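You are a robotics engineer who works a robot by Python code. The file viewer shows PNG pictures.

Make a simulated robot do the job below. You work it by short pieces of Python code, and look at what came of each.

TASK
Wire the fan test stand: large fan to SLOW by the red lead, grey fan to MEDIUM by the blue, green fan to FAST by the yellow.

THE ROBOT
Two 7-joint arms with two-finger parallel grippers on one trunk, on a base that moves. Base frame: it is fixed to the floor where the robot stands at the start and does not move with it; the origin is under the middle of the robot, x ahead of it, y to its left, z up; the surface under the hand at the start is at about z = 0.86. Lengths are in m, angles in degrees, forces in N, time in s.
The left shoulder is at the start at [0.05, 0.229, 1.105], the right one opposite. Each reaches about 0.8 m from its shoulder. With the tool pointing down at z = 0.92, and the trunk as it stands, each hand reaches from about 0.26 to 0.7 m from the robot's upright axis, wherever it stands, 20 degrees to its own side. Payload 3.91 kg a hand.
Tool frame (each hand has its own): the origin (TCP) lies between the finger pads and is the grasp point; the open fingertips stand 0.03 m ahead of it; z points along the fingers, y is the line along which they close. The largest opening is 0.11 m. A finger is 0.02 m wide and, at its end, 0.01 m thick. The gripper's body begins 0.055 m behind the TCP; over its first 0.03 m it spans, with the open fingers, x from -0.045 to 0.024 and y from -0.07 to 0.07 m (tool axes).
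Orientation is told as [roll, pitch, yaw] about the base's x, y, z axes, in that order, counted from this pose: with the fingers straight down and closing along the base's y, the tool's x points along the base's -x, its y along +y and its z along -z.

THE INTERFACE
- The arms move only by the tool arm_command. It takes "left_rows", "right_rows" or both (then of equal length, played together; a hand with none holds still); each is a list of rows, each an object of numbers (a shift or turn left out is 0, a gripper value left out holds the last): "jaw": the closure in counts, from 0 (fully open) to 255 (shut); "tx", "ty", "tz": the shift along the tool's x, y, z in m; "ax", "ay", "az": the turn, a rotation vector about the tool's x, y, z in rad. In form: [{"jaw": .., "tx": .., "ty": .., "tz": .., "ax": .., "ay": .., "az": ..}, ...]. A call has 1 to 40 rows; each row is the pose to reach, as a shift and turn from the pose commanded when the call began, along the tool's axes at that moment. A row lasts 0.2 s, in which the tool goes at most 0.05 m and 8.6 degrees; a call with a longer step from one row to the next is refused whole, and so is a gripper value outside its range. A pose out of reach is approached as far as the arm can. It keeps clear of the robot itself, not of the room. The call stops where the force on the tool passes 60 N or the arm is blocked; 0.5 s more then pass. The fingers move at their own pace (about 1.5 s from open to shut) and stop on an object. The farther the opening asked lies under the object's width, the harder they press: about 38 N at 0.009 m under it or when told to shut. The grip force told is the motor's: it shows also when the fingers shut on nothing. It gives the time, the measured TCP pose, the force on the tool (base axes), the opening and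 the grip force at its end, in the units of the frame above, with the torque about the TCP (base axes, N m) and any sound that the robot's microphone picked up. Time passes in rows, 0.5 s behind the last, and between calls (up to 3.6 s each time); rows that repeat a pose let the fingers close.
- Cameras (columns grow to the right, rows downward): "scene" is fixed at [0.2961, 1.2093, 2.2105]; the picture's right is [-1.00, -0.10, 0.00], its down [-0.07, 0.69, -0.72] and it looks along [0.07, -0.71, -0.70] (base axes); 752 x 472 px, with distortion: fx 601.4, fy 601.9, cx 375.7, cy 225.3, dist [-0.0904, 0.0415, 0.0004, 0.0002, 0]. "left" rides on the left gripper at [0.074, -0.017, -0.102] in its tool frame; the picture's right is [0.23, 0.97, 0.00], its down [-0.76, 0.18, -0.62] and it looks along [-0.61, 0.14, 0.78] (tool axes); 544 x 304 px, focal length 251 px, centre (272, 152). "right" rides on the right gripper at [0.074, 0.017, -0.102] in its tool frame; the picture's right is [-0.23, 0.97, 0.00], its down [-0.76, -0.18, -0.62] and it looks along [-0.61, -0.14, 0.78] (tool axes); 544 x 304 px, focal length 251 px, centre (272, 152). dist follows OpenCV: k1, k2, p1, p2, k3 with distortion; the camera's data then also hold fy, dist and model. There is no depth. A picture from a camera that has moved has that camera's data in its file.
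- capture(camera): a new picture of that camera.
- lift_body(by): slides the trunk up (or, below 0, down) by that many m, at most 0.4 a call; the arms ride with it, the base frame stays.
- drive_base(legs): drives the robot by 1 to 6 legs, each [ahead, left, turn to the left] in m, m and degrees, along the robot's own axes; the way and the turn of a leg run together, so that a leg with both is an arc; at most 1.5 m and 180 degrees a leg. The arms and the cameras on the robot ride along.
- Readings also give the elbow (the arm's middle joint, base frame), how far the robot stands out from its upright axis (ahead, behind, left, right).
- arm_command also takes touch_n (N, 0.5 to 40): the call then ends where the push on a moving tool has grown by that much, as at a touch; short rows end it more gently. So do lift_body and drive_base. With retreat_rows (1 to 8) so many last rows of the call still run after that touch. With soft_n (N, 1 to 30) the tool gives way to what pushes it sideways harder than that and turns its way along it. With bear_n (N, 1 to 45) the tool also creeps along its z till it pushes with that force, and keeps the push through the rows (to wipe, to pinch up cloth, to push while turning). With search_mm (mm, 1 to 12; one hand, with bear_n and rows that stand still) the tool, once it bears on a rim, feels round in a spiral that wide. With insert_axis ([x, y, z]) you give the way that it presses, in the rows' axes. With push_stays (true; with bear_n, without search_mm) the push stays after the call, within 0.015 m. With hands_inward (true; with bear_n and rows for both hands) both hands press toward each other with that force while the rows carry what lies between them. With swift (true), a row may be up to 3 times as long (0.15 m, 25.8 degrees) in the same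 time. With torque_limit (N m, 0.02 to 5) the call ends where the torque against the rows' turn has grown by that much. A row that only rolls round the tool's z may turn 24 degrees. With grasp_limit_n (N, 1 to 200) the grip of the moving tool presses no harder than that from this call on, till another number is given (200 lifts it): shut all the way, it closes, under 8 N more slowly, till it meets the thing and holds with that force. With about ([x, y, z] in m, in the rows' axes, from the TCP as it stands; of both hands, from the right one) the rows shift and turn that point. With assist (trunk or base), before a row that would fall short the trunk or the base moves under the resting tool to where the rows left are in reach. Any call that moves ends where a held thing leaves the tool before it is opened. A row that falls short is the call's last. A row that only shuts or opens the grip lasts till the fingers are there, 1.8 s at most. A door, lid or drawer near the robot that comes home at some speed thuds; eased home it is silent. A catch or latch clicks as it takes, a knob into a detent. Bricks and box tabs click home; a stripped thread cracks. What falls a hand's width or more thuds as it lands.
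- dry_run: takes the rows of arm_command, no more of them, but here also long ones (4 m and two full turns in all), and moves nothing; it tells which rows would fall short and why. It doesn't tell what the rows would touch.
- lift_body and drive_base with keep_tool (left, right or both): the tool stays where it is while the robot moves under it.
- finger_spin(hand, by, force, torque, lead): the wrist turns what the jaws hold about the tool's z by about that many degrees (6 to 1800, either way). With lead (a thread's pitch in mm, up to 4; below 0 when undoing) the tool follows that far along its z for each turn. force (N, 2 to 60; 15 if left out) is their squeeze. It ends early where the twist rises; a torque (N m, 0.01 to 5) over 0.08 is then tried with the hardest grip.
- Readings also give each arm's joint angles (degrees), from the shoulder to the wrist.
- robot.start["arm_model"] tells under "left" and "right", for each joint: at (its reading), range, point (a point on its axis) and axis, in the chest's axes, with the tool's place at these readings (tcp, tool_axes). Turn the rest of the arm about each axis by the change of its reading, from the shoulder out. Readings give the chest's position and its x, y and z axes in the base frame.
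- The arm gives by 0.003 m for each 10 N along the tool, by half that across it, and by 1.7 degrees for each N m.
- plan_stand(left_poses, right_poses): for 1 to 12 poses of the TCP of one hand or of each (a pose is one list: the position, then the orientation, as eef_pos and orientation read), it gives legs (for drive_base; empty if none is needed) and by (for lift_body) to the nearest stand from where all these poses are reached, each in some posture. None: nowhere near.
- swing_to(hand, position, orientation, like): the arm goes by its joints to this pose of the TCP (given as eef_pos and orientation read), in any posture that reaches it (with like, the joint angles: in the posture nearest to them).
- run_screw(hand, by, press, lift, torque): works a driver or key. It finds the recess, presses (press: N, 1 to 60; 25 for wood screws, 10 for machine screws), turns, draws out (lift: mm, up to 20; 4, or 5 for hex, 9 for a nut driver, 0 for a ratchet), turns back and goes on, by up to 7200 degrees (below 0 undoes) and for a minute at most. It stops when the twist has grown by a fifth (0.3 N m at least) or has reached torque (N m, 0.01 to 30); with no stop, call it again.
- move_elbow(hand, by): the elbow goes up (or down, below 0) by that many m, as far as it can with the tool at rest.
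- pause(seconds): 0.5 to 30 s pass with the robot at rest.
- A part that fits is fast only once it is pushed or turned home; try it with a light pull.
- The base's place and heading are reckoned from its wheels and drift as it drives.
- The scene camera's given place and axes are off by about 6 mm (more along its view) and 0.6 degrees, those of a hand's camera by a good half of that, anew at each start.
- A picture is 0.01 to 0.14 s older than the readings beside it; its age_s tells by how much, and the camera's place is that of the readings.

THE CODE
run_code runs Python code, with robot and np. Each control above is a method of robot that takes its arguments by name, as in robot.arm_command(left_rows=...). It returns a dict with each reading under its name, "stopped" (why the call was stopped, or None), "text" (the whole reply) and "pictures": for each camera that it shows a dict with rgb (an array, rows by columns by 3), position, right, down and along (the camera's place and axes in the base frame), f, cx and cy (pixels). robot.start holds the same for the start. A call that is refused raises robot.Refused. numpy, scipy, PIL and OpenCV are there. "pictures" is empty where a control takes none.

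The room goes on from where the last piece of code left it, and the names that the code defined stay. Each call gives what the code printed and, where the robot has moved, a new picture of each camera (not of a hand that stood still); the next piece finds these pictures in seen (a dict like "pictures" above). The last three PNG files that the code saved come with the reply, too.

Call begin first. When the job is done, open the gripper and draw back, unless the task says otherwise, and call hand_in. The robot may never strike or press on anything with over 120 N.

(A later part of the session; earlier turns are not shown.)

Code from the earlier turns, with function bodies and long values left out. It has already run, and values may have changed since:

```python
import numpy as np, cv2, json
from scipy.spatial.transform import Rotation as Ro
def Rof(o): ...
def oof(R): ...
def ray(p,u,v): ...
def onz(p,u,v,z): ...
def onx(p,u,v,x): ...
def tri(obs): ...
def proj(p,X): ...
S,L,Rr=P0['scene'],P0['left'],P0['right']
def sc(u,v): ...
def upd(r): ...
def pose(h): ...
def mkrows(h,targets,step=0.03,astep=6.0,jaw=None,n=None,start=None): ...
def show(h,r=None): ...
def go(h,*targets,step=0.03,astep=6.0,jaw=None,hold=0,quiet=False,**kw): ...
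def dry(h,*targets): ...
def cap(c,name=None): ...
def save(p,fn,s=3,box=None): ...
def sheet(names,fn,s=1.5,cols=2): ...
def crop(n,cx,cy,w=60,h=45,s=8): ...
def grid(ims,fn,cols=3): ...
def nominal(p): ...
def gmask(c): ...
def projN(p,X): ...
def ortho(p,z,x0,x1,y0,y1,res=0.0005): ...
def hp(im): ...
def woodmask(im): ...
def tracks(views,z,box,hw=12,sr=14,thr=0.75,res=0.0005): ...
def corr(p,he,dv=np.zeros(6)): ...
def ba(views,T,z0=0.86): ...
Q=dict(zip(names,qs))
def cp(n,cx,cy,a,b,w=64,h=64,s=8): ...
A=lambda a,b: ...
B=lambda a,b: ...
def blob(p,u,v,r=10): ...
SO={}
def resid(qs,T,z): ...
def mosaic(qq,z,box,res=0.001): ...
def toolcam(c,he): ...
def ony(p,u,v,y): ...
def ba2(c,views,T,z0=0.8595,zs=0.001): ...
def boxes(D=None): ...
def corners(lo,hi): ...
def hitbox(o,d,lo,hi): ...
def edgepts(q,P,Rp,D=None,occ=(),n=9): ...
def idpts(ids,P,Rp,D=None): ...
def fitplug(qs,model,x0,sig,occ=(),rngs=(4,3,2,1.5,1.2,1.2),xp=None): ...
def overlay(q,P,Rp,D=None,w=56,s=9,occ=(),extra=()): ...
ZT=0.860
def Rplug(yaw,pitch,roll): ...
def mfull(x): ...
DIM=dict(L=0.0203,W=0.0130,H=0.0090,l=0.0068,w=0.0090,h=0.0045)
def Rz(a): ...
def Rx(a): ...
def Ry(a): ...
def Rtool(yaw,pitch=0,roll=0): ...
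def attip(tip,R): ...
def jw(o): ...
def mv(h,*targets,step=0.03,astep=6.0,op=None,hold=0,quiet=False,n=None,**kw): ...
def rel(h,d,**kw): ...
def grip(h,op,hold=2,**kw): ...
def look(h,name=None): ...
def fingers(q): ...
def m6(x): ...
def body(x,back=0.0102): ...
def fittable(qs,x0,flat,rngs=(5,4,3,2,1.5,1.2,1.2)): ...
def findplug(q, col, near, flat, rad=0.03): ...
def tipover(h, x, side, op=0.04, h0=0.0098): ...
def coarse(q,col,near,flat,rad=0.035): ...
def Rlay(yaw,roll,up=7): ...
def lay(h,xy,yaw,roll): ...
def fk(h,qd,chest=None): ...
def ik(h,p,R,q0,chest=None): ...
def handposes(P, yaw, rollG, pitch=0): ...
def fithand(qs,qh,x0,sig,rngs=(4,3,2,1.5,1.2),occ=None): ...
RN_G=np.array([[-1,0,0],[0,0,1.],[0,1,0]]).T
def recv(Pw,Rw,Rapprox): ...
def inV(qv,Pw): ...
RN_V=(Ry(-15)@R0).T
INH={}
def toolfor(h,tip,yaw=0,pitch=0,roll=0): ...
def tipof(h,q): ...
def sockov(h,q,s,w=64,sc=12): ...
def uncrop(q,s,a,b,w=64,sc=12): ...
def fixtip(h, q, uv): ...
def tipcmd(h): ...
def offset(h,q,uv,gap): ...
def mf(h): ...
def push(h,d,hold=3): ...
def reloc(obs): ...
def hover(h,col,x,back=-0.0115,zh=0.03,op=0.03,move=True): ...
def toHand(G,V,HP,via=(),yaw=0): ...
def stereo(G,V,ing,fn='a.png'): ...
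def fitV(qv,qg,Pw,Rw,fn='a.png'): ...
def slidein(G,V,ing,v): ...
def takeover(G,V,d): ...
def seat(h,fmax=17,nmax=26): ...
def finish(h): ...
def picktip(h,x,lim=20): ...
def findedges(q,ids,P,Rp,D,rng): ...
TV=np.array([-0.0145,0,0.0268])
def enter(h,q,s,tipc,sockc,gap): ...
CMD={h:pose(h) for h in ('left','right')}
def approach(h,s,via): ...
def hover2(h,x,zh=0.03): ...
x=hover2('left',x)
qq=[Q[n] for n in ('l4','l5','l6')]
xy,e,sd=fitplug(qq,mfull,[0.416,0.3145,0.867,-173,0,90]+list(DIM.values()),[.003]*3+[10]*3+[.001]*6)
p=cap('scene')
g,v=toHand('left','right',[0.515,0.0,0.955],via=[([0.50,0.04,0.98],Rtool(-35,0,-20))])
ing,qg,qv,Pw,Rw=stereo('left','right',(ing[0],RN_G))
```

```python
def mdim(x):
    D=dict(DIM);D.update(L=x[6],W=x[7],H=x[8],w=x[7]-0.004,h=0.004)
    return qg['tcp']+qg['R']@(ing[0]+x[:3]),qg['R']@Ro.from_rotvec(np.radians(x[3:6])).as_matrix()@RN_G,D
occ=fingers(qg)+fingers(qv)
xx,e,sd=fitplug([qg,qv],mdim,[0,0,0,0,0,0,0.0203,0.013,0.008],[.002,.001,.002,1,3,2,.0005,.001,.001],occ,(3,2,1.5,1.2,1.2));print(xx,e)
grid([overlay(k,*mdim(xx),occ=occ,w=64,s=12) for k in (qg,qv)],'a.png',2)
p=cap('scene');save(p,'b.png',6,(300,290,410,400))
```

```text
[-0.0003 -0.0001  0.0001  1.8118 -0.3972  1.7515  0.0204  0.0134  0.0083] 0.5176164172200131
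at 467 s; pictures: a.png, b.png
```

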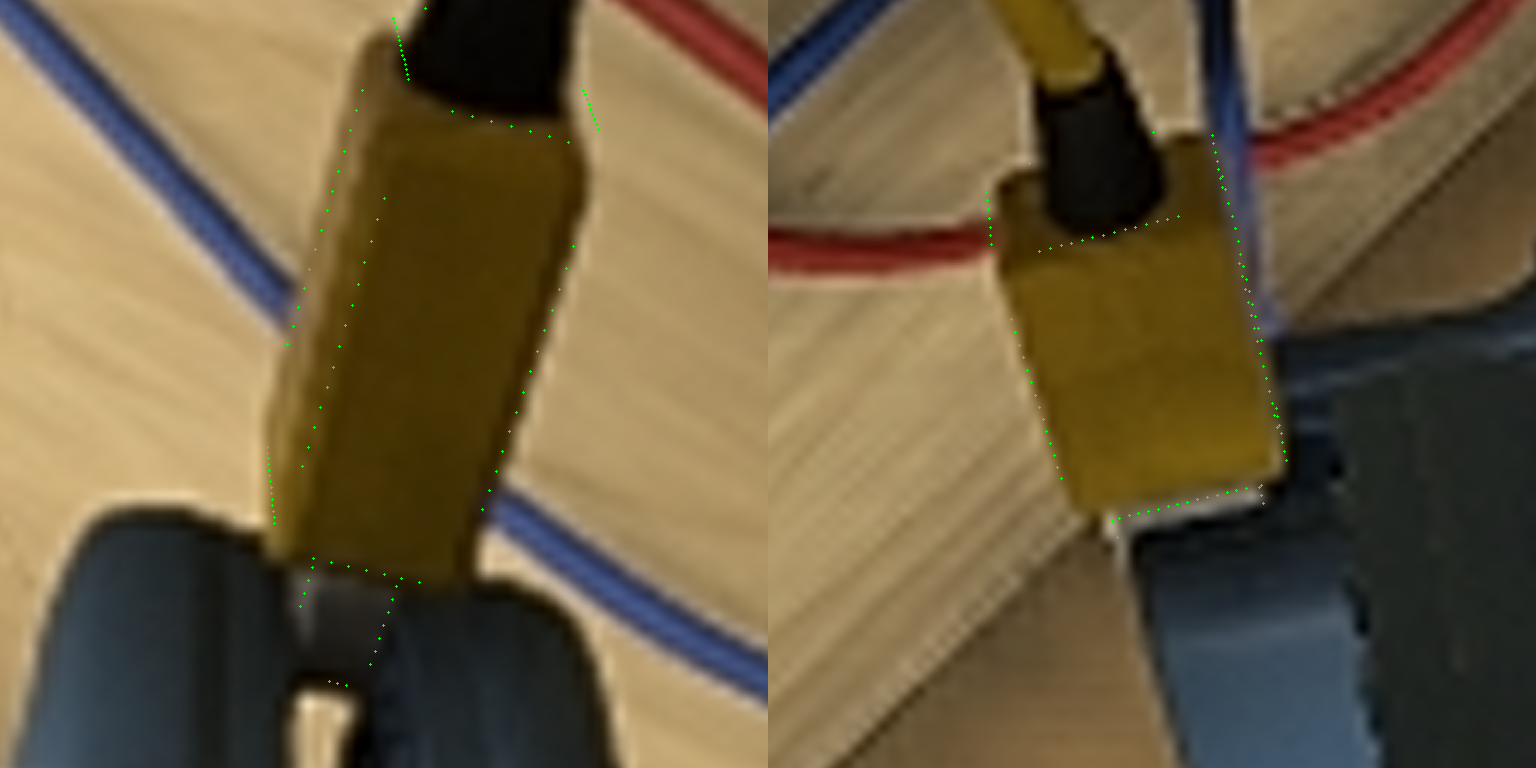

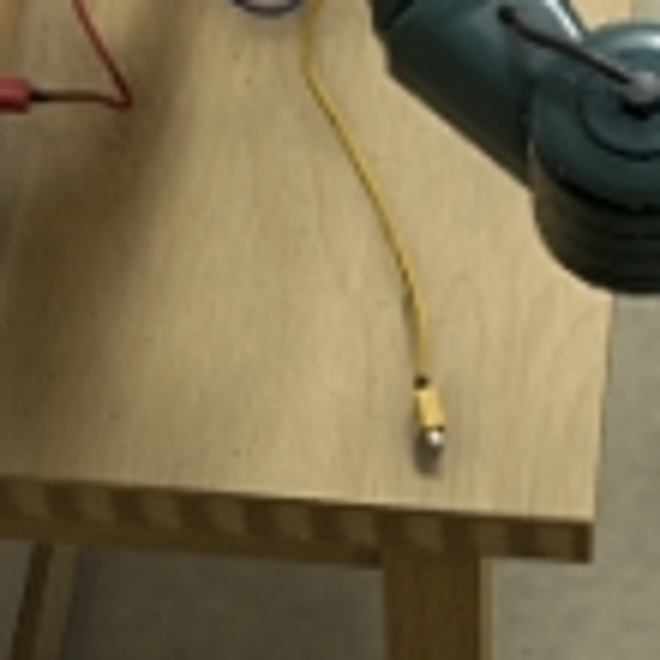

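```python
DIM.update(H=0.0081,h=0.004)
ing,pv=slidein('left','right',ing,v)
```

```text
in hand [ 0.0142 -0.0006  0.0247] turn [ 1.1881 -0.162   0.3325] rms 0.51 sd [0.0001 0.0001 0.0001 0.6245 0.4743 0.4285]
in hand [ 0.0144 -0.0008  0.0235] turn [ 0.6343 -0.5617 -0.1081] rms 0.48 sd [0.0001 0.0001 0.0001 0.752  0.6431 0.4734]
right t 469.9 pos [0.4897, -0.0124, 0.9767] ori [43.6, -13.0, -10.9] F [-0.4, -0.3, 0.4] T [-0.01, 0.01, 0.01] open 0.0321 grip 0.1 J [81.6, 36.9, -80.9, 106.1, -97.5, 50.6, -105.6] stop None
in hand [-0.0137  0.0001  0.026 ] turn [ 0.0383 -0.125   0.3944] rms 0.44 sd [0.0005 0.0001 0.0007 0.4723 0.415  0.4027]
at 470 s; pictures: scene, right, b.png, a.png
```

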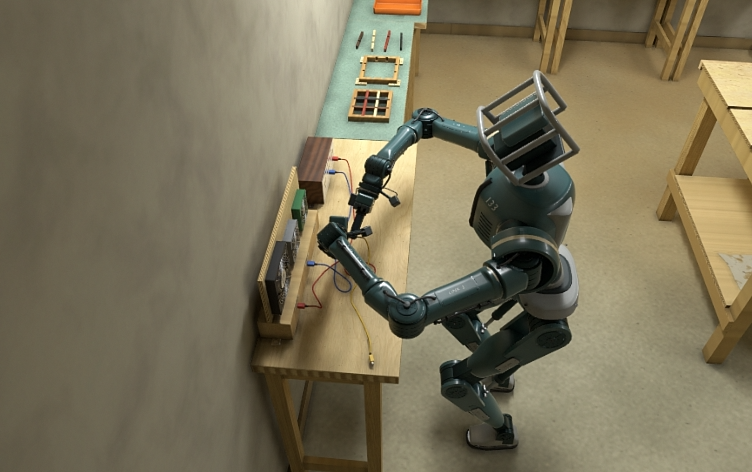

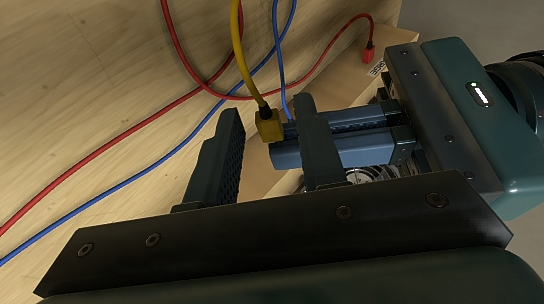

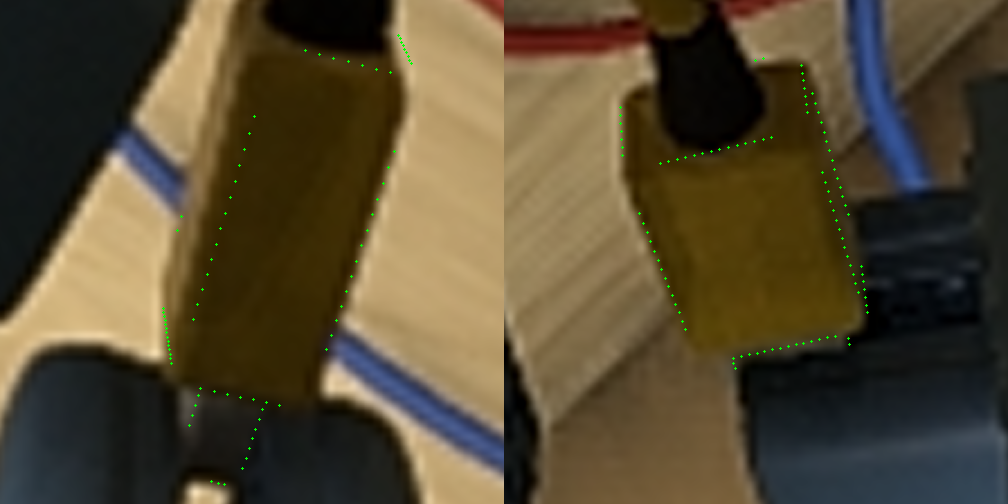

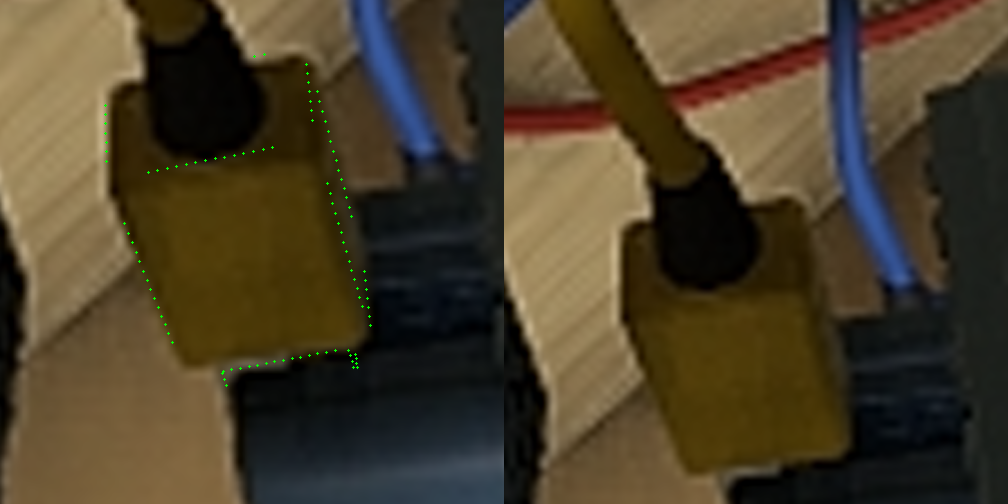

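```python
res=takeover('left','right',pv[0]-TV+[0.0003,0,0])
if res:
    inv,qg,qv=res
    Pw=qv['tcp']+qv['R']@inv[0];Rw=qv['R']@inv[1]
    grid([overlay(qg,Pw,Rw,occ=fingers(qv),w=48,s=18)],'b.png',1)
```

```text
right t 472.5 pos [0.4877, -0.0126, 0.9769] ori [43.7, -13.0, -10.5] F [-0.1, -0.7, -0.2] T [0.03, 0.06, -0.08] open 0.0129 grip 22.5 J [81.5, 37.1, -80.8, 106.3, -97.1, 50.6, -106.1] stop None
left [0.5, 0.1, 0.3]
right t 476.9 pos [0.4877, -0.0124, 0.9769] ori [43.7, -13.0, -10.3] F [0.2, 0.2, -0.6] T [-0.03, -0.01, 0.01] open 0.0129 grip 22.6 J [81.5, 37.0, -80.8, 106.2, -97.0, 50.6, -106.2] stop None
in hand [-0.0167 -0.      0.0287] turn [-0.434   1.6424  0.2313] rms 0.77 sd [0.0001 0.0002 0.0001 0.4832 0.5468 0.4801]
at 477 s; pictures: scene, right, left, a.png, b.png
```

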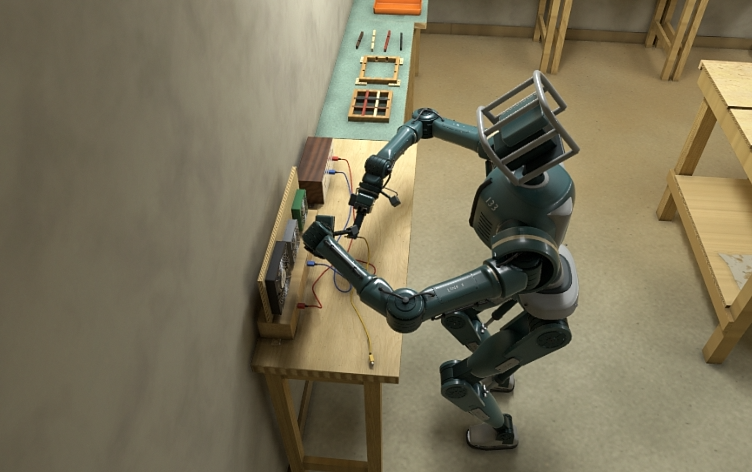

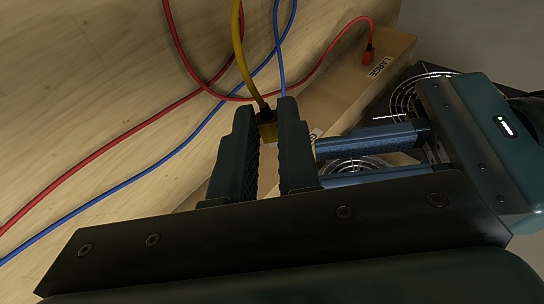

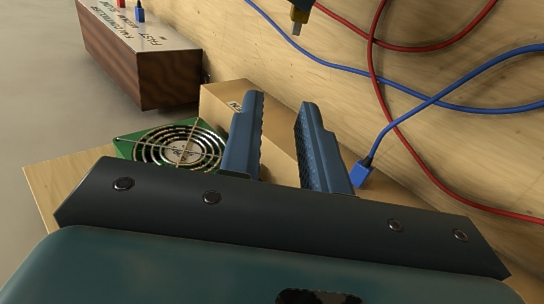

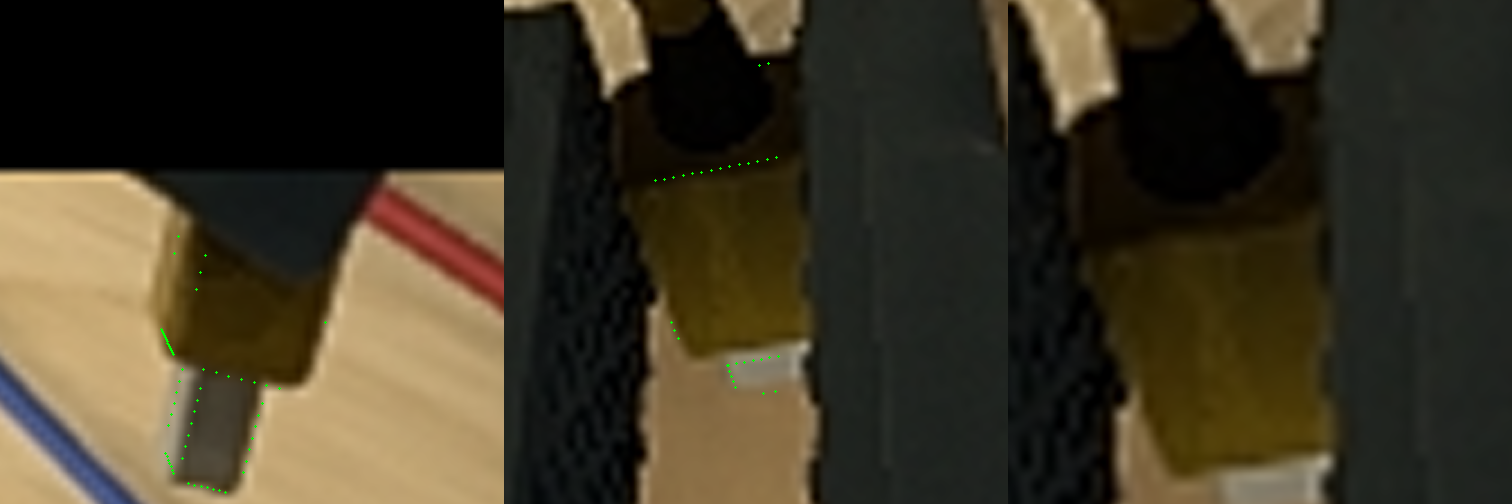

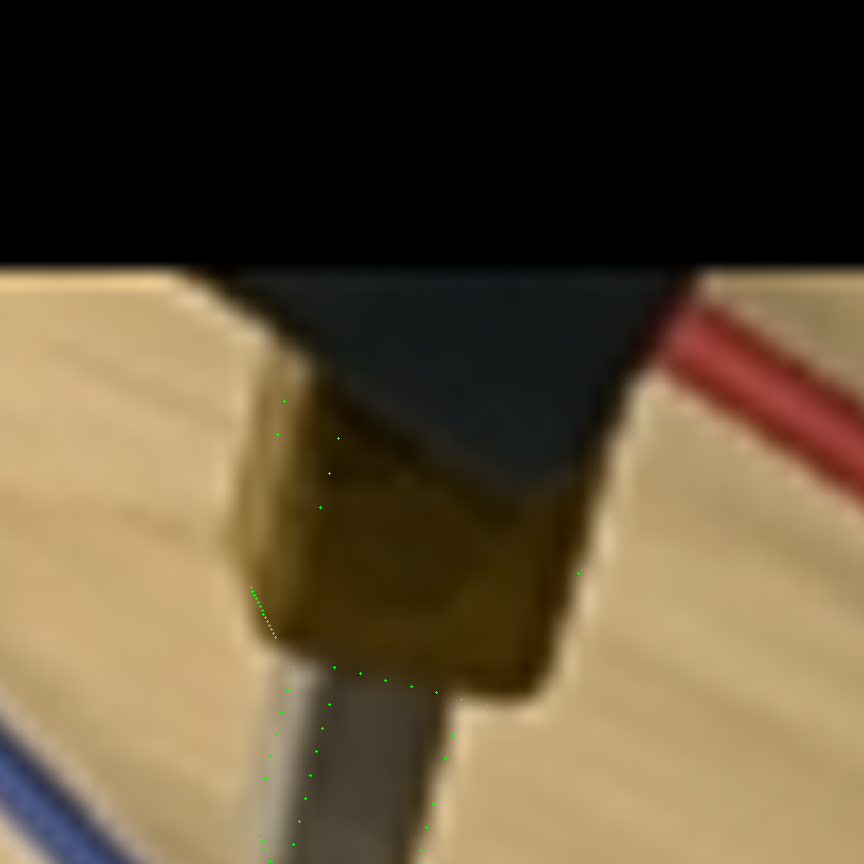

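```python
inv2,ov=fithand([qg,qv],qv,(inv[0],Ry(3.6)@RN_V),[.0015,.0004,.0015,.5,.5,.5],rngs=(2,1.5,1.2));grid(ov,'a.png',2)
mv('left',([0.52,0.15,1.03],Rtool(5,0,-25)),([0.44,0.26,1.06],Rtool(0,-10,0)),quiet=True)
INH['right']=(np.array([inv2[0][0],-0.0001,inv2[0][2]]),Ry(3.6)@RN_V)
s=SO['GREEN'];q=approach('right',s,[([0.545,-0.04,0.945],0,0,15)])
```

```text
in hand [-0.0167 -0.      0.0287] turn [-0.4636 -0.4921  0.3336] rms 0.73 sd [0.0001 0.0002 0.0001 0.4834 0.3884 0.4779]
right t 482.1 pos [0.5422, -0.063, 0.9386] ori [0.1, -18.5, 0.2] F [-0.1, -0.5, -0.5] T [0.01, 0.0, -0.01] open 0.0129 grip 22.8 J [93.2, 21.4, -94.9, 88.3, -104.1, 79.3, -111.5] stop None
tip [ 0.5989 -0.0616  0.9015] [ 0.5984 -0.0634  0.9022] socket [ 0.6237 -0.0637  0.9024]
right t 485.8 pos [0.5866, -0.0635, 0.924] ori [0.2, -18.5, 0.2] F [0.7, 0.5, 0.0] T [0.03, 0.01, -0.05] open 0.0129 grip 22.8 J [91.1, 17.0, -95.0, 75.3, -103.8, 76.1, -119.7] stop None
tip [ 0.6181 -0.0645  0.9014] [ 0.6172 -0.0637  0.9024] socket [ 0.6237 -0.0637  0.9024]
at 486 s; pictures: scene, right, left, a.png, b.png
```

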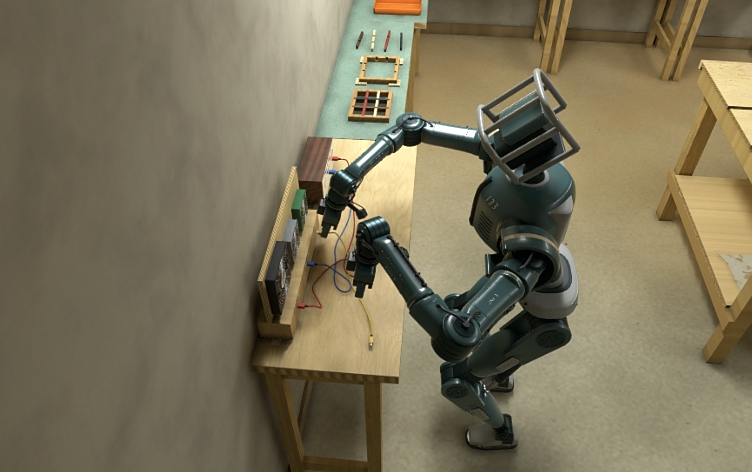

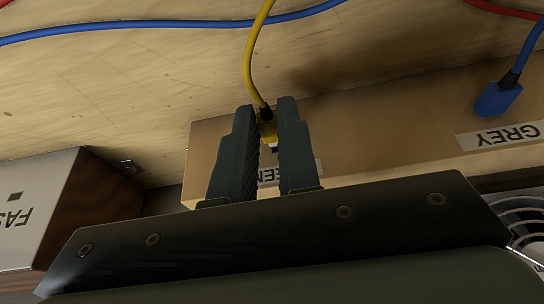

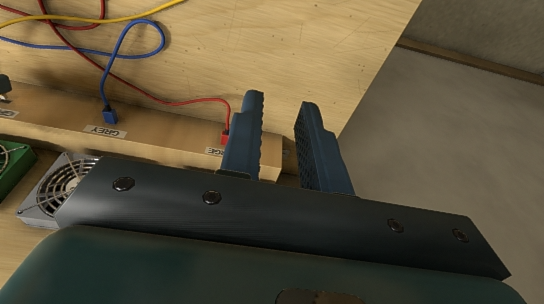

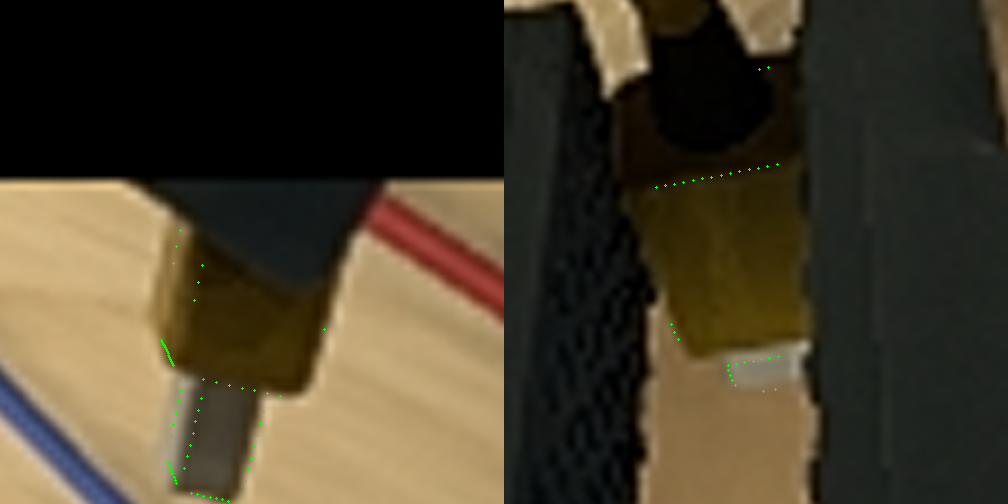

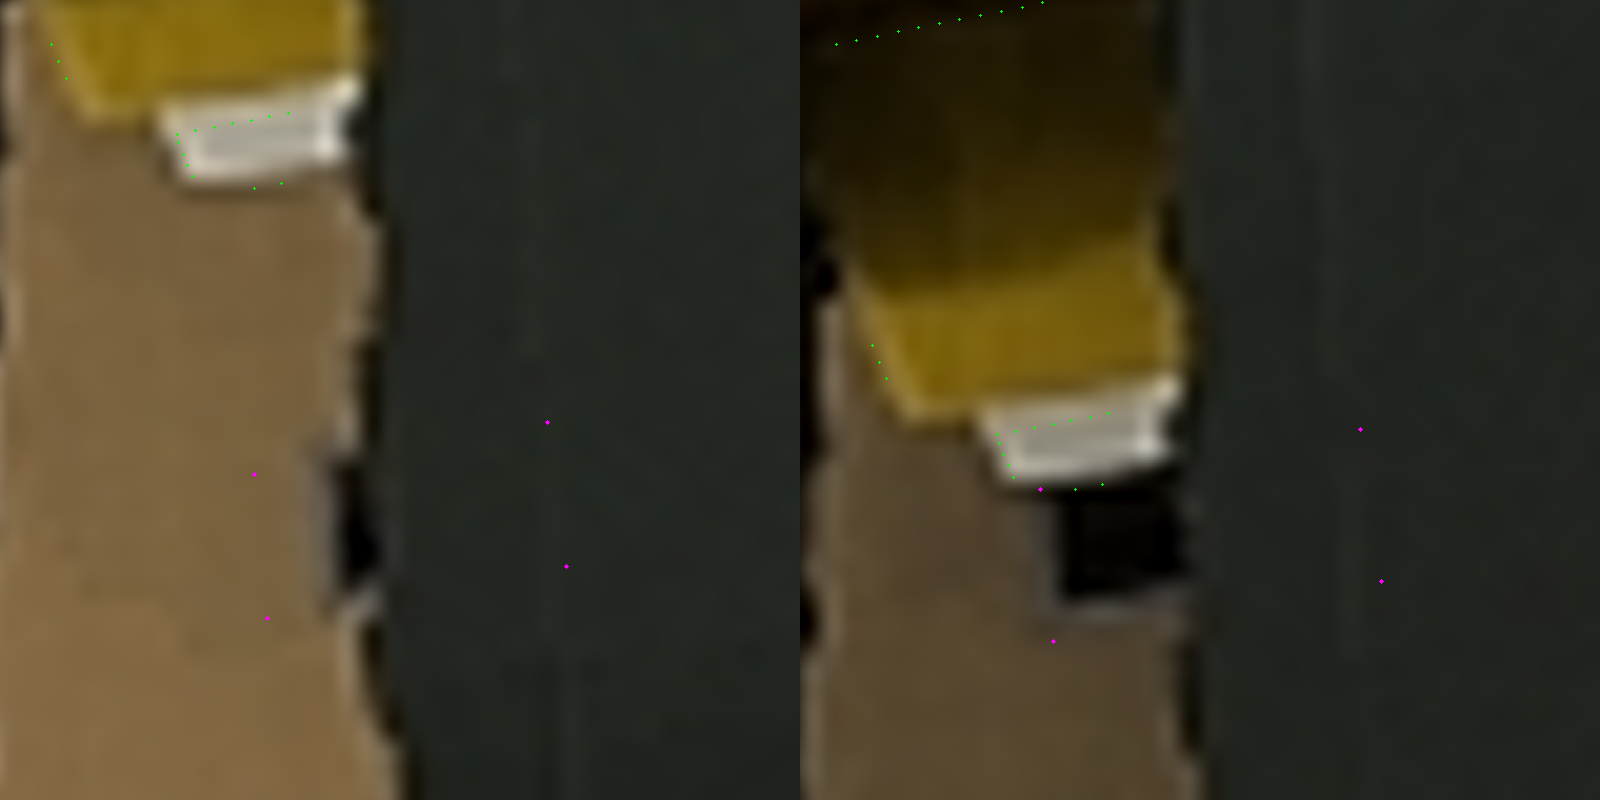

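```python
enter('right',q,s,(205,490),(260,607),0.0052)
```

```text
tip shift [ 0.3241 -0.4598  0.1796] [-0.0164 -0.0006  0.0289]
socket - tip (mm) [5.2    1.7071 0.4193]
cmd [619.9 -62.5 902.5] meas [0.5892, -0.0616, 0.9238] F [0.08 0.09 0.07]  
cmd [620.7 -62.5 902.5] meas [0.5905, -0.0613, 0.9234] F [-0.86 -0.09  1.67]  
cmd [621.5 -62.5 902.5] meas [0.5906, -0.0604, 0.925] F [-1.12  0.03  2.45]  
cmd [622.3 -62.5 902.5] meas [0.591, -0.0602, 0.9251] F [-1.7  -0.26  2.32]  
cmd [623.1 -62.5 902.5] meas [0.5918, -0.0615, 0.9234] F [-3.86  0.17  3.61]
at 493 s; pictures: scene, right, a.png
```

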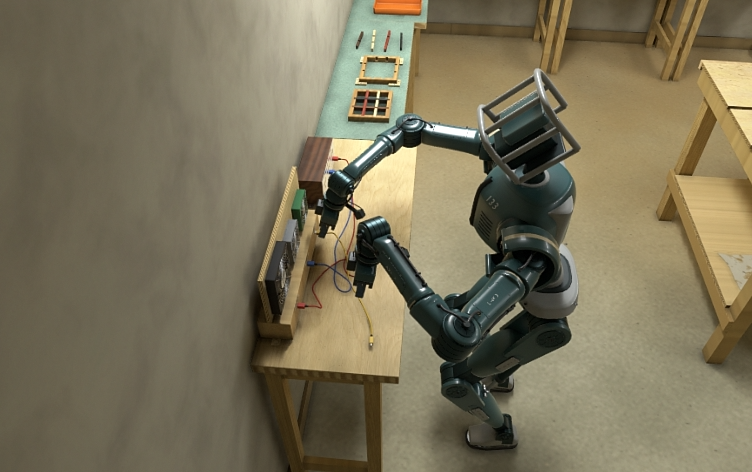

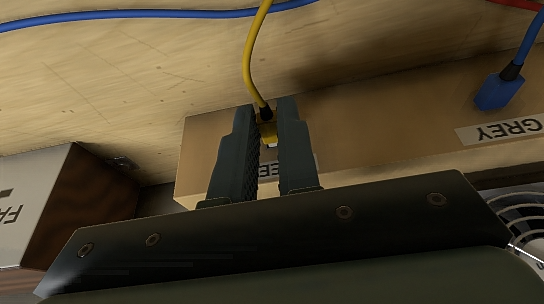

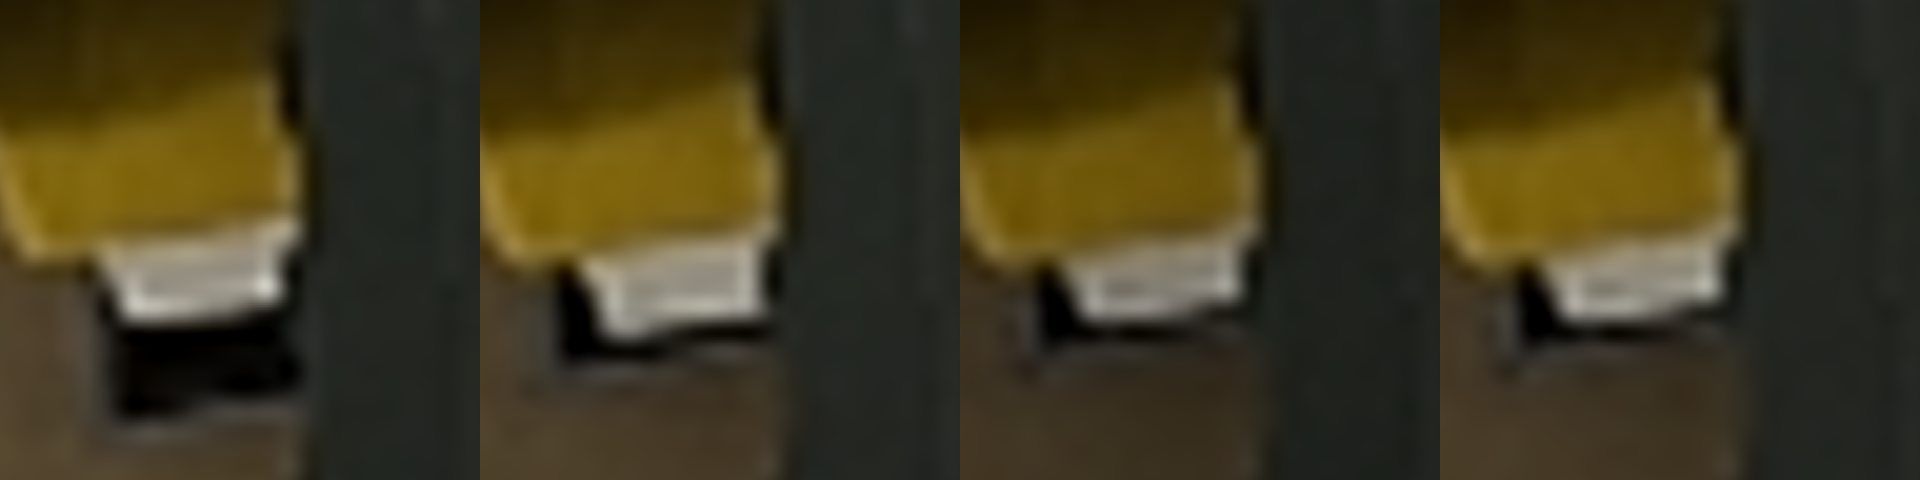

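```python
push('right',[0,0,0.0008])
snap=seat('right');print(snap)
if snap:
    finish('right')
    mv('right',([0.53,-0.07,1.0],Rtool(-20,-5)),op=0.11,hold=1)
q=look('right');c=projN(q,SO['GREEN']-[0.01,0.0,0])[0];grid([crop(q,c[0],c[1],100,70,8)],'a.png',1)
```

```text
cmd [623.1 -62.5 903.3] meas [0.5918, -0.0615, 0.9234] F [-2.83 -0.01  2.38]  
cmd [623.9 -62.5 903.7] meas [0.5919, -0.0615, 0.9235] F [-2.42  0.23  0.98]  
cmd [624.7 -62.5 903.7] meas [0.592, -0.0615, 0.9236] F [-4.72 -0.57  0.59]  
cmd [625.5 -62.5 903.7] meas [0.5923, -0.0616, 0.9237] F [-6.82 -1.54  1.16]  
cmd [626.3 -62.7 903.9] meas [0.593, -0.0616, 0.9242] F [-7.1   0.04  0.8 ]  
cmd [627.1 -62.7 903.9] meas [0.5933, -0.0618, 0.9242] F [-9.41 -0.34  1.3 ]  
cmd [627.9 -62.7 904.2] meas [0.5939, -0.0633, 0.925] F [-8.86 -1.7  -0.02]  
cmd [628.7 -63.  904.2] meas [0.594, -0.0633, 0.9251] F [-9.06 -1.88  0.07]  
cmd [629.5 -63.4 904.2] meas [0.5956, -0.0618, 0.9251] F [-10.63  -1.     1.24]  
cmd [630.3 -63.4 904.4] meas [0.5965, -0.0625, 0.9254] F [-8.4  -0.22  0.61]  
cmd [631.1 -63.4 904.4] meas [0.5985, -0.0634, 0.9246] F [-8.08  0.11  0.84]  ['heard: snap']
cmd [631.9 -63.4 904.4] meas [0.599, -0.0634, 0.9247] F [-8.77  0.08  0.75]  
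cmd [632.7 -63.4 904.4] meas [0.599, -0.0633, 0.9247] F [-9.86 -1.36  1.55]  
cmd [633.5 -63.6 904.7] meas [0.5993, -0.063, 0.9248] F [-11.78  -0.52   1.6 ]  
cmd [634.3 -63.6 905. ] meas [0.5994, -0.063, 0.9249] F [-13.64  -0.54  -0.05]  
cmd [635.1 -63.6 905. ] meas [0.5994, -0.063, 0.9249] F [-13.99  -1.4    1.13]  
cmd [635.9 -63.9 905.2] meas [0.5995, -0.0629, 0.925] F [-16.3   -1.47  -0.06]  
cmd [636.7 -64.1 905.2] meas [0.5996, -0.063, 0.9251] F [-18.6   -0.37   0.39]  
True
cmd [631.7 -64.1 905.2] meas [0.5993, -0.063, 0.9247] F [-6.37  0.4   0.11]  
cmd [631.  -64.1 905.2] meas [0.5993, -0.063, 0.9247] F [-4.61  1.34 -0.03]  
cmd [630.3 -64.1 905.2] meas [0.5992, -0.063, 0.9247] F [-4.49  0.81  0.36]  
cmd [629.6 -64.1 905.2] meas [0.5992, -0.0631, 0.9246] F [-2.51  1.84 -0.02]  
cmd [628.9 -64.1 905.2] meas [0.5991, -0.0631, 0.9245] F [-0.26  2.44 -0.01]  
cmd [628.2 -64.1 905.2] meas [0.5989, -0.0632, 0.9244] F [ 1.78  2.64 -0.23]  
cmd [632.2 -64.1 905.2] meas [0.5992, -0.0631, 0.9248] F [-8.03  1.08 -0.13]  
cmd [629.7 -64.1 905.2] meas [0.5991, -0.0631, 0.9246] F [-2.56  1.96 -0.07]  
right t 519.9 pos [0.6001, -0.0632, 0.9258] ori [-0.1, -18.4, 0.1] F [0.6, -0.8, 0.8] T [0.0, 0.01, 0.07] open 0.0297 grip 0.1 J [91.0, 15.1, -94.7, 70.7, -103.1, 76.0, -122.4] stop None
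right t 523.3 pos [0.5307, -0.0701, 0.9997] ori [-0.1, -5.2, -19.8] F [-1.1, 0.0, 0.2] T [0.02, -0.01, -0.02] open 0.1094 grip 0.0 J [97.5, 17.8, -89.1, 77.3, -88.7, 94.0, -100.8] stop None
at 523 s; pictures: scene, right, a.png
```

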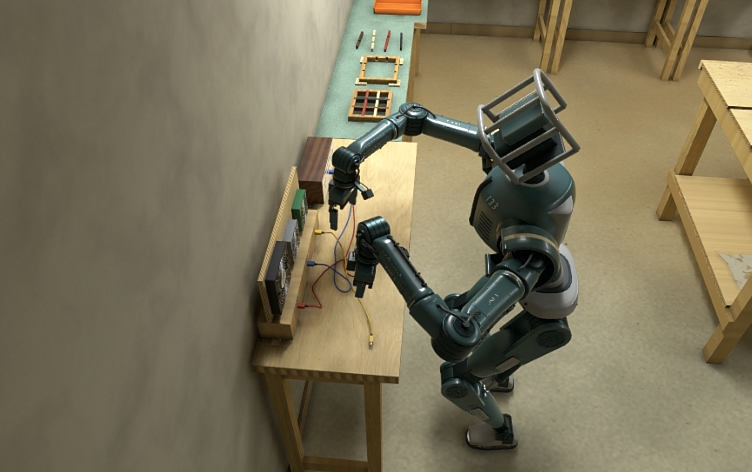

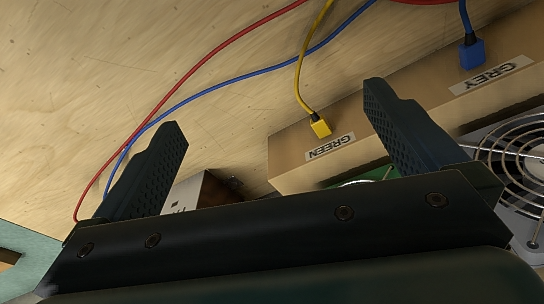

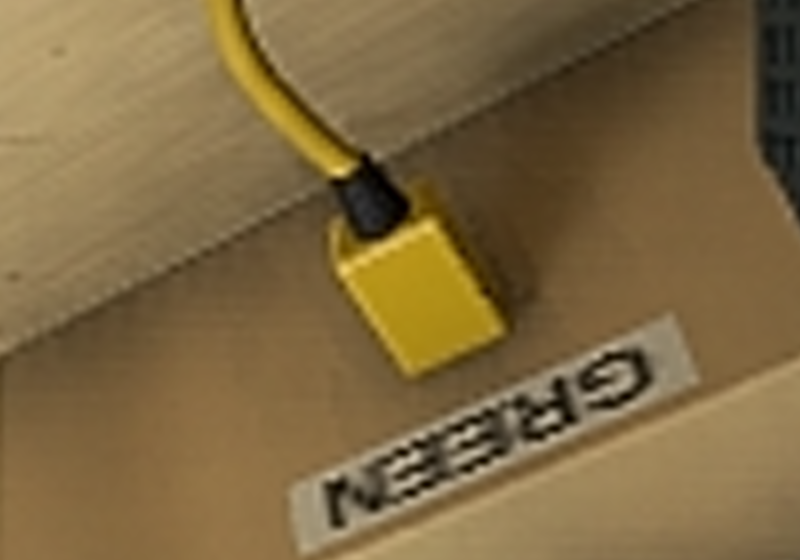

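```python
mv('right',([0.44,-0.28,1.06],Rtool(-10,-10)),op=0.032,quiet=True)
Y2=onz(S,372,341,0.867);print(Y2)
mv('left',([0.385,0.30,0.96],Rtool(10,0)),op=0.07,hold=1);qa=look('left')
mv('left',([0.40,0.31,0.955],Rtool(85,0)),hold=1);qb=look('left')
grid([cv2.resize(k['rgb'][:200],None,fx=3,fy=3,interpolation=cv2.INTER_CUBIC) for k in (qa,qb)],'a.png',1)
```

```text
[0.3968 0.2786 0.867 ]
left t 527.1 pos [0.3854, 0.3014, 0.9585] ori [0.1, 0.1, 9.9] F [0.5, 0.5, -0.9] T [-0.02, 0.0, 0.01] open 0.0702 grip 0.1 J [100.2, 70.8, -96.0, 118.6, 94.7, -91.7, 57.8] stop None
left t 530.0 pos [0.4005, 0.309, 0.9563] ori [0.3, 0.2, 85.3] F [-0.3, -0.9, 0.8] T [-0.01, -0.02, 0.01] open 0.0702 grip 0.1 J [97.1, 70.1, -93.4, 115.0, 93.9, -92.1, 130.4] stop None
at 530 s; pictures: scene, right, left, a.png
```

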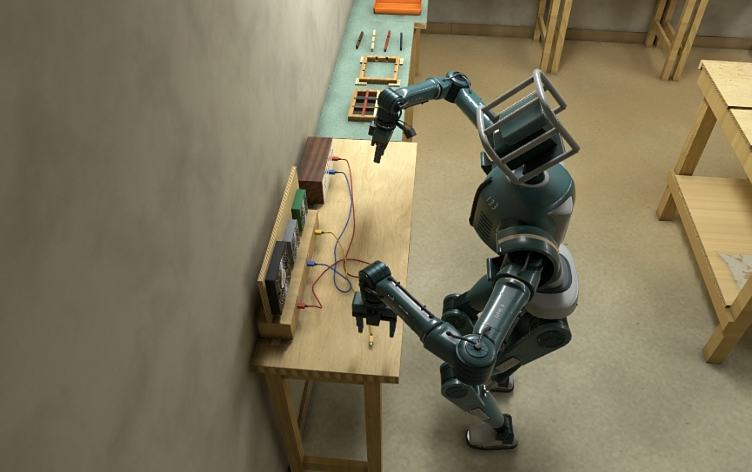

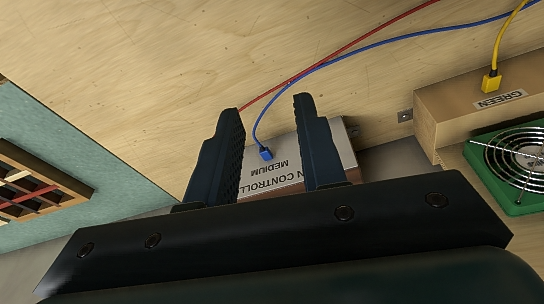

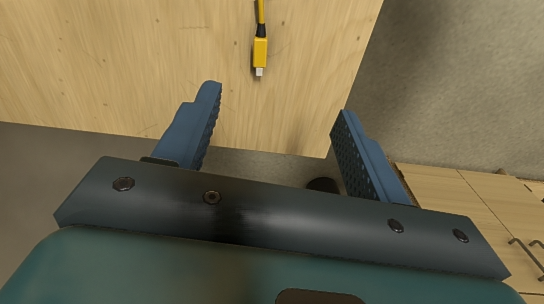

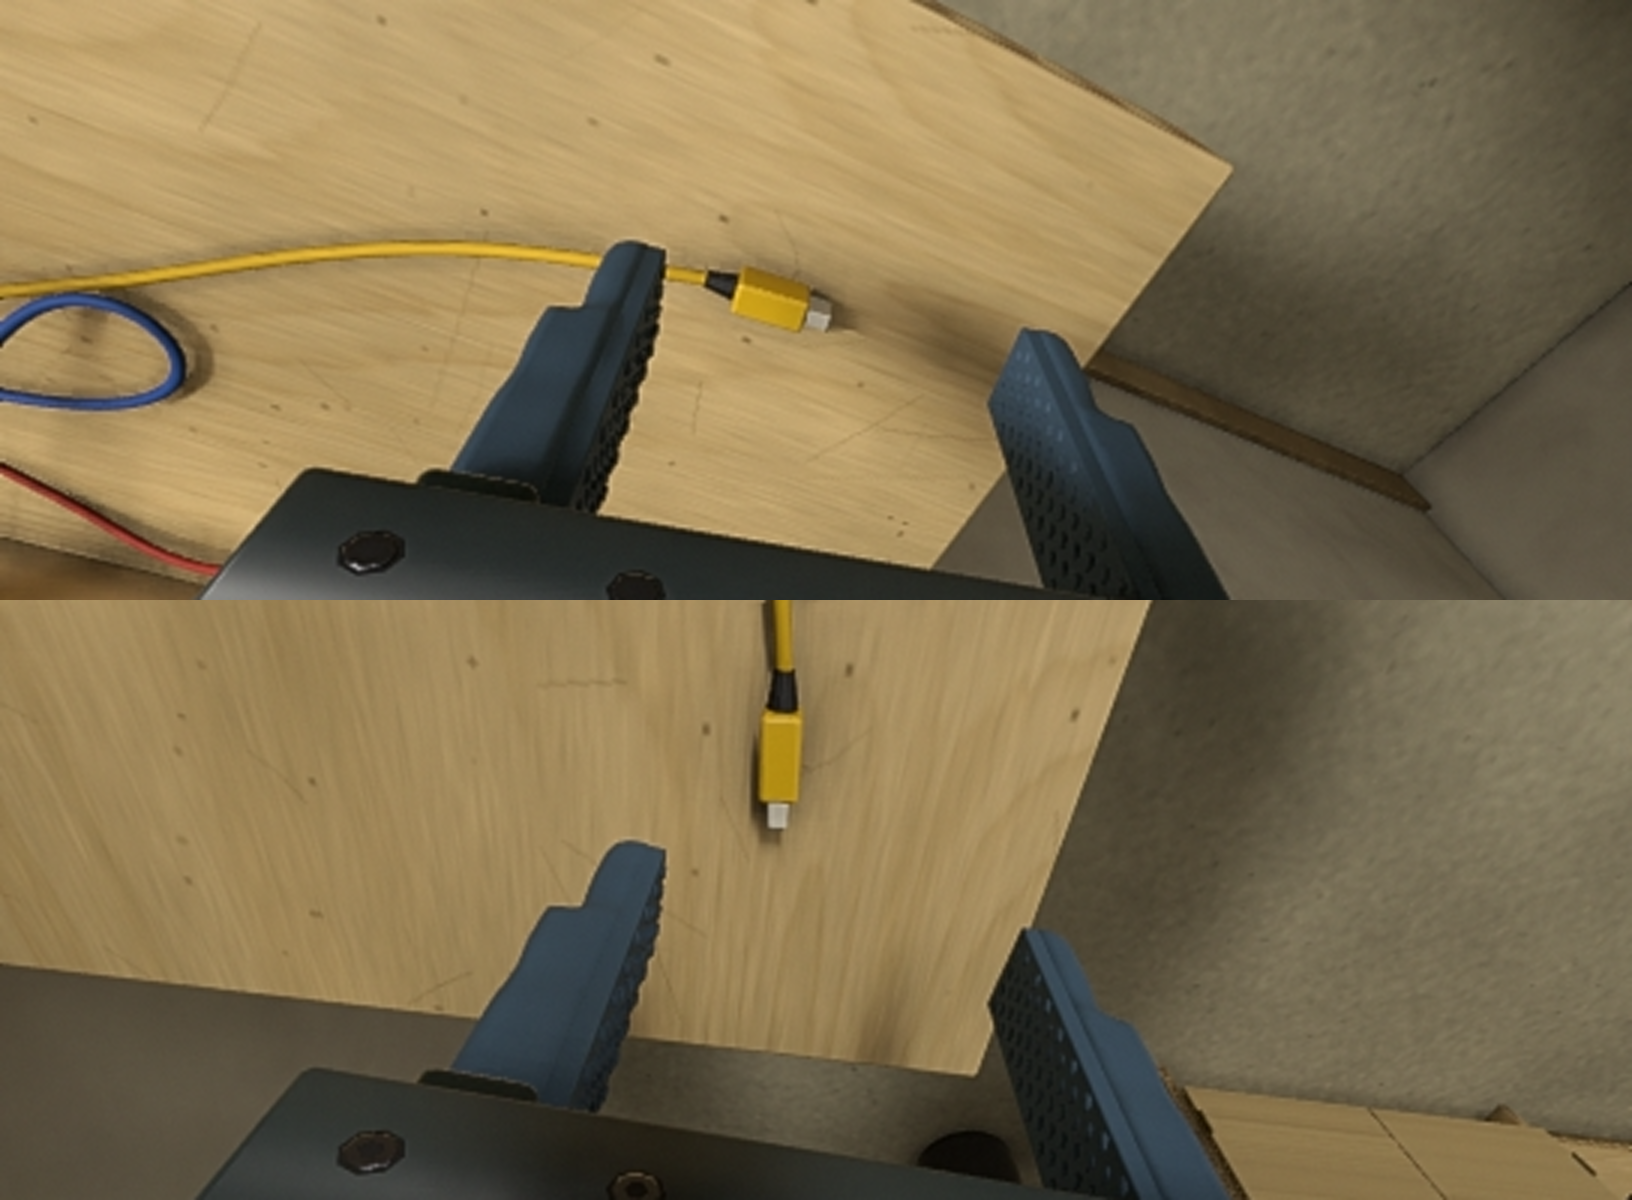

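```python
x0=np.array([*onz(qb,259.5,67,ZT+0.0125)[:2],ZT+0.0066,97,0,90])
x,e,sd=fitplug([qa,qb],m6,x0,[.005,.005,.001,10,3,8],(),(5,4,3,2,1.5,1.2));print(x,e)
ims=[overlay(k,*m6(x)) for k in (qa,qb)]
c=body(x);Rf=Rtool(x[3]-180)
mv('left',([0.405,0.29,0.97],Rtool(0)),attip([c[0],c[1],ZT+0.05],Rf),op=0.03,quiet=True)
mv('left',attip([c[0],c[1],ZT+0.024],Rf),step=0.008,hold=1)
q=look('left');ims.append(overlay(q,*m6(x)));grid(ims,'a.png',3)
path=[attip([0.41,0.2,ZT+0.08],Rtool(-50)),attip([0.41,0.05,ZT+0.09],Rtool(15)),attip([0.41,-0.12,ZT+0.05],Rtool(75)),attip([0.41,-0.12,ZT+0.004],Rtool(75))]
print(robot.dry_run(left_rows=mkrows('left',path,0.05,8,start=CMD['left']))['text'])
```

```text
[ 0.4138  0.3029  0.8693 96.3702 -3.5266 91.5423] 0.6375464480397626
left t 537.3 pos [0.4135, 0.2931, 0.9138] ori [-0.2, 0.2, -83.7] F [0.9, 0.2, 0.1] T [0.01, 0.03, 0.0] open 0.0307 grip 0.0 J [92.1, 65.9, -95.3, 113.0, 89.4, -86.7, -36.5] stop None
every row is in reach
at 537 s; pictures: scene, left, a.png
```

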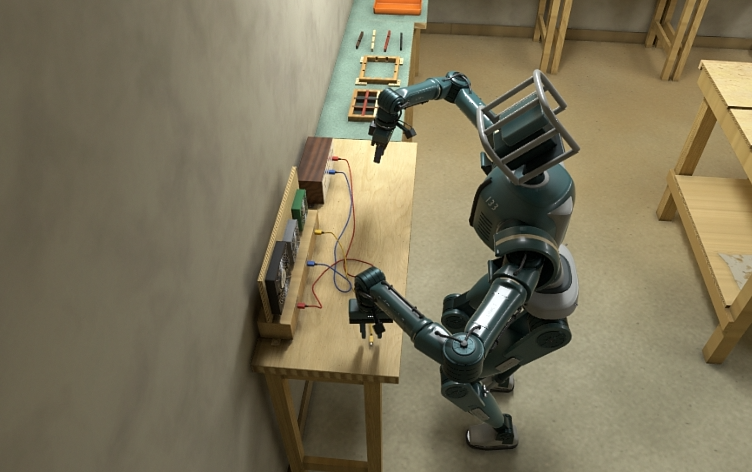

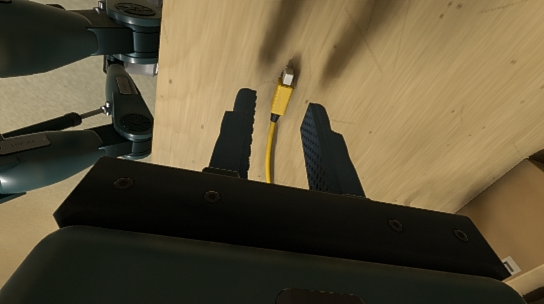

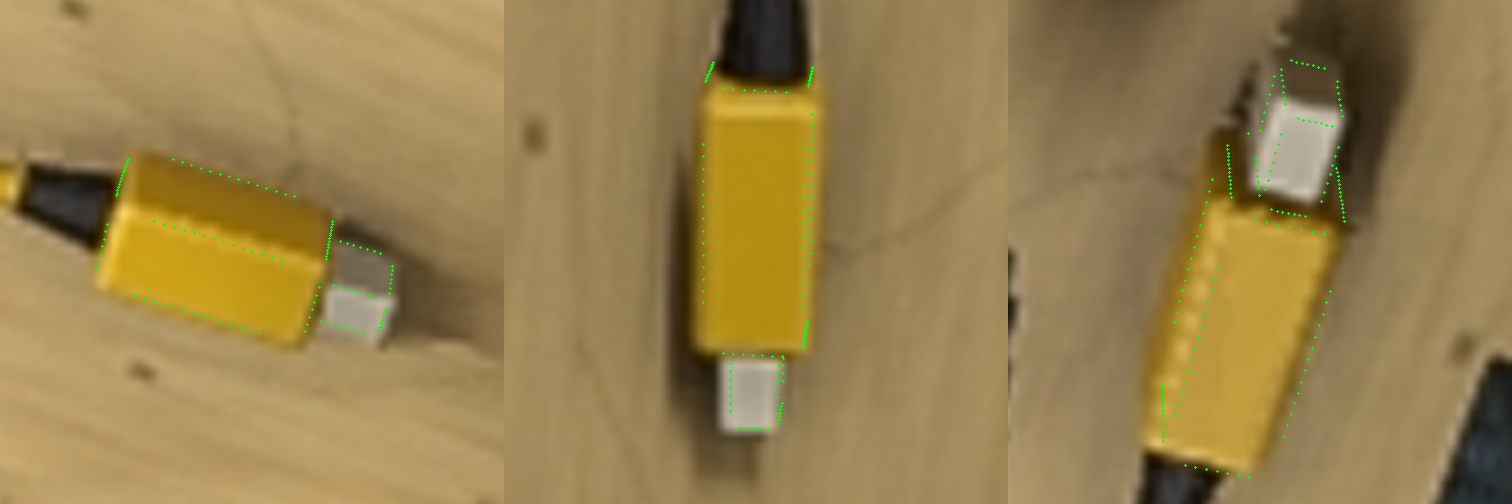

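```python
mv('left',attip([c[0]-0.0005,c[1],ZT+0.0035],Rf),step=0.005,op=0.022,hold=1,quiet=True)
r=grip('left',0.0,hold=5,grasp_limit_n=15)
assert 0.007<r['left_opening']<0.0105
mv('left',attip([0.415,0.275,ZT+0.03],Rf),step=0.007,quiet=True)
mv('left',attip([0.415,0.2,ZT+0.07],Rtool(-55)),attip([0.405,0.06,ZT+0.085],Rtool(5)),step=0.008,astep=4)
p=cap('scene');save(p,'a.png',5,(270,170,420,350))
mv('left',attip([0.40,-0.06,ZT+0.08],Rtool(55)),attip([0.405,-0.13,ZT+0.04],Rtool(75)),step=0.008,astep=4)
p=cap('scene');save(p,'b.png',5,(270,170,420,350))
```

```text
left t 540.8 pos [0.4139, 0.2929, 0.894] ori [-0.2, 0.2, -83.7] F [-0.1, -0.3, 1.2] T [-0.01, -0.02, -0.01] open 0.009 grip 15.1 J [89.7, 65.7, -96.3, 112.6, 87.4, -84.3, -36.5] stop None
left t 548.4 pos [0.4053, 0.0577, 0.977] ori [0.0, -0.3, 5.0] F [-0.4, 0.1, -0.2] T [-0.04, 0.0, 0.0] open 0.009 grip 15.2 J [101.2, 27.8, -93.3, 107.3, 99.8, -88.8, 84.3] stop None
left t 554.1 pos [0.4061, -0.1285, 0.9303] ori [-0.2, 0.1, 75.1] F [-0.2, 0.5, -1.6] T [-0.01, -0.02, 0.01] open 0.009 grip 15.1 J [98.2, -6.9, -98.8, 77.9, 99.9, -82.1, 158.8] stop None
at 554 s; pictures: scene, left, a.png, b.png
```

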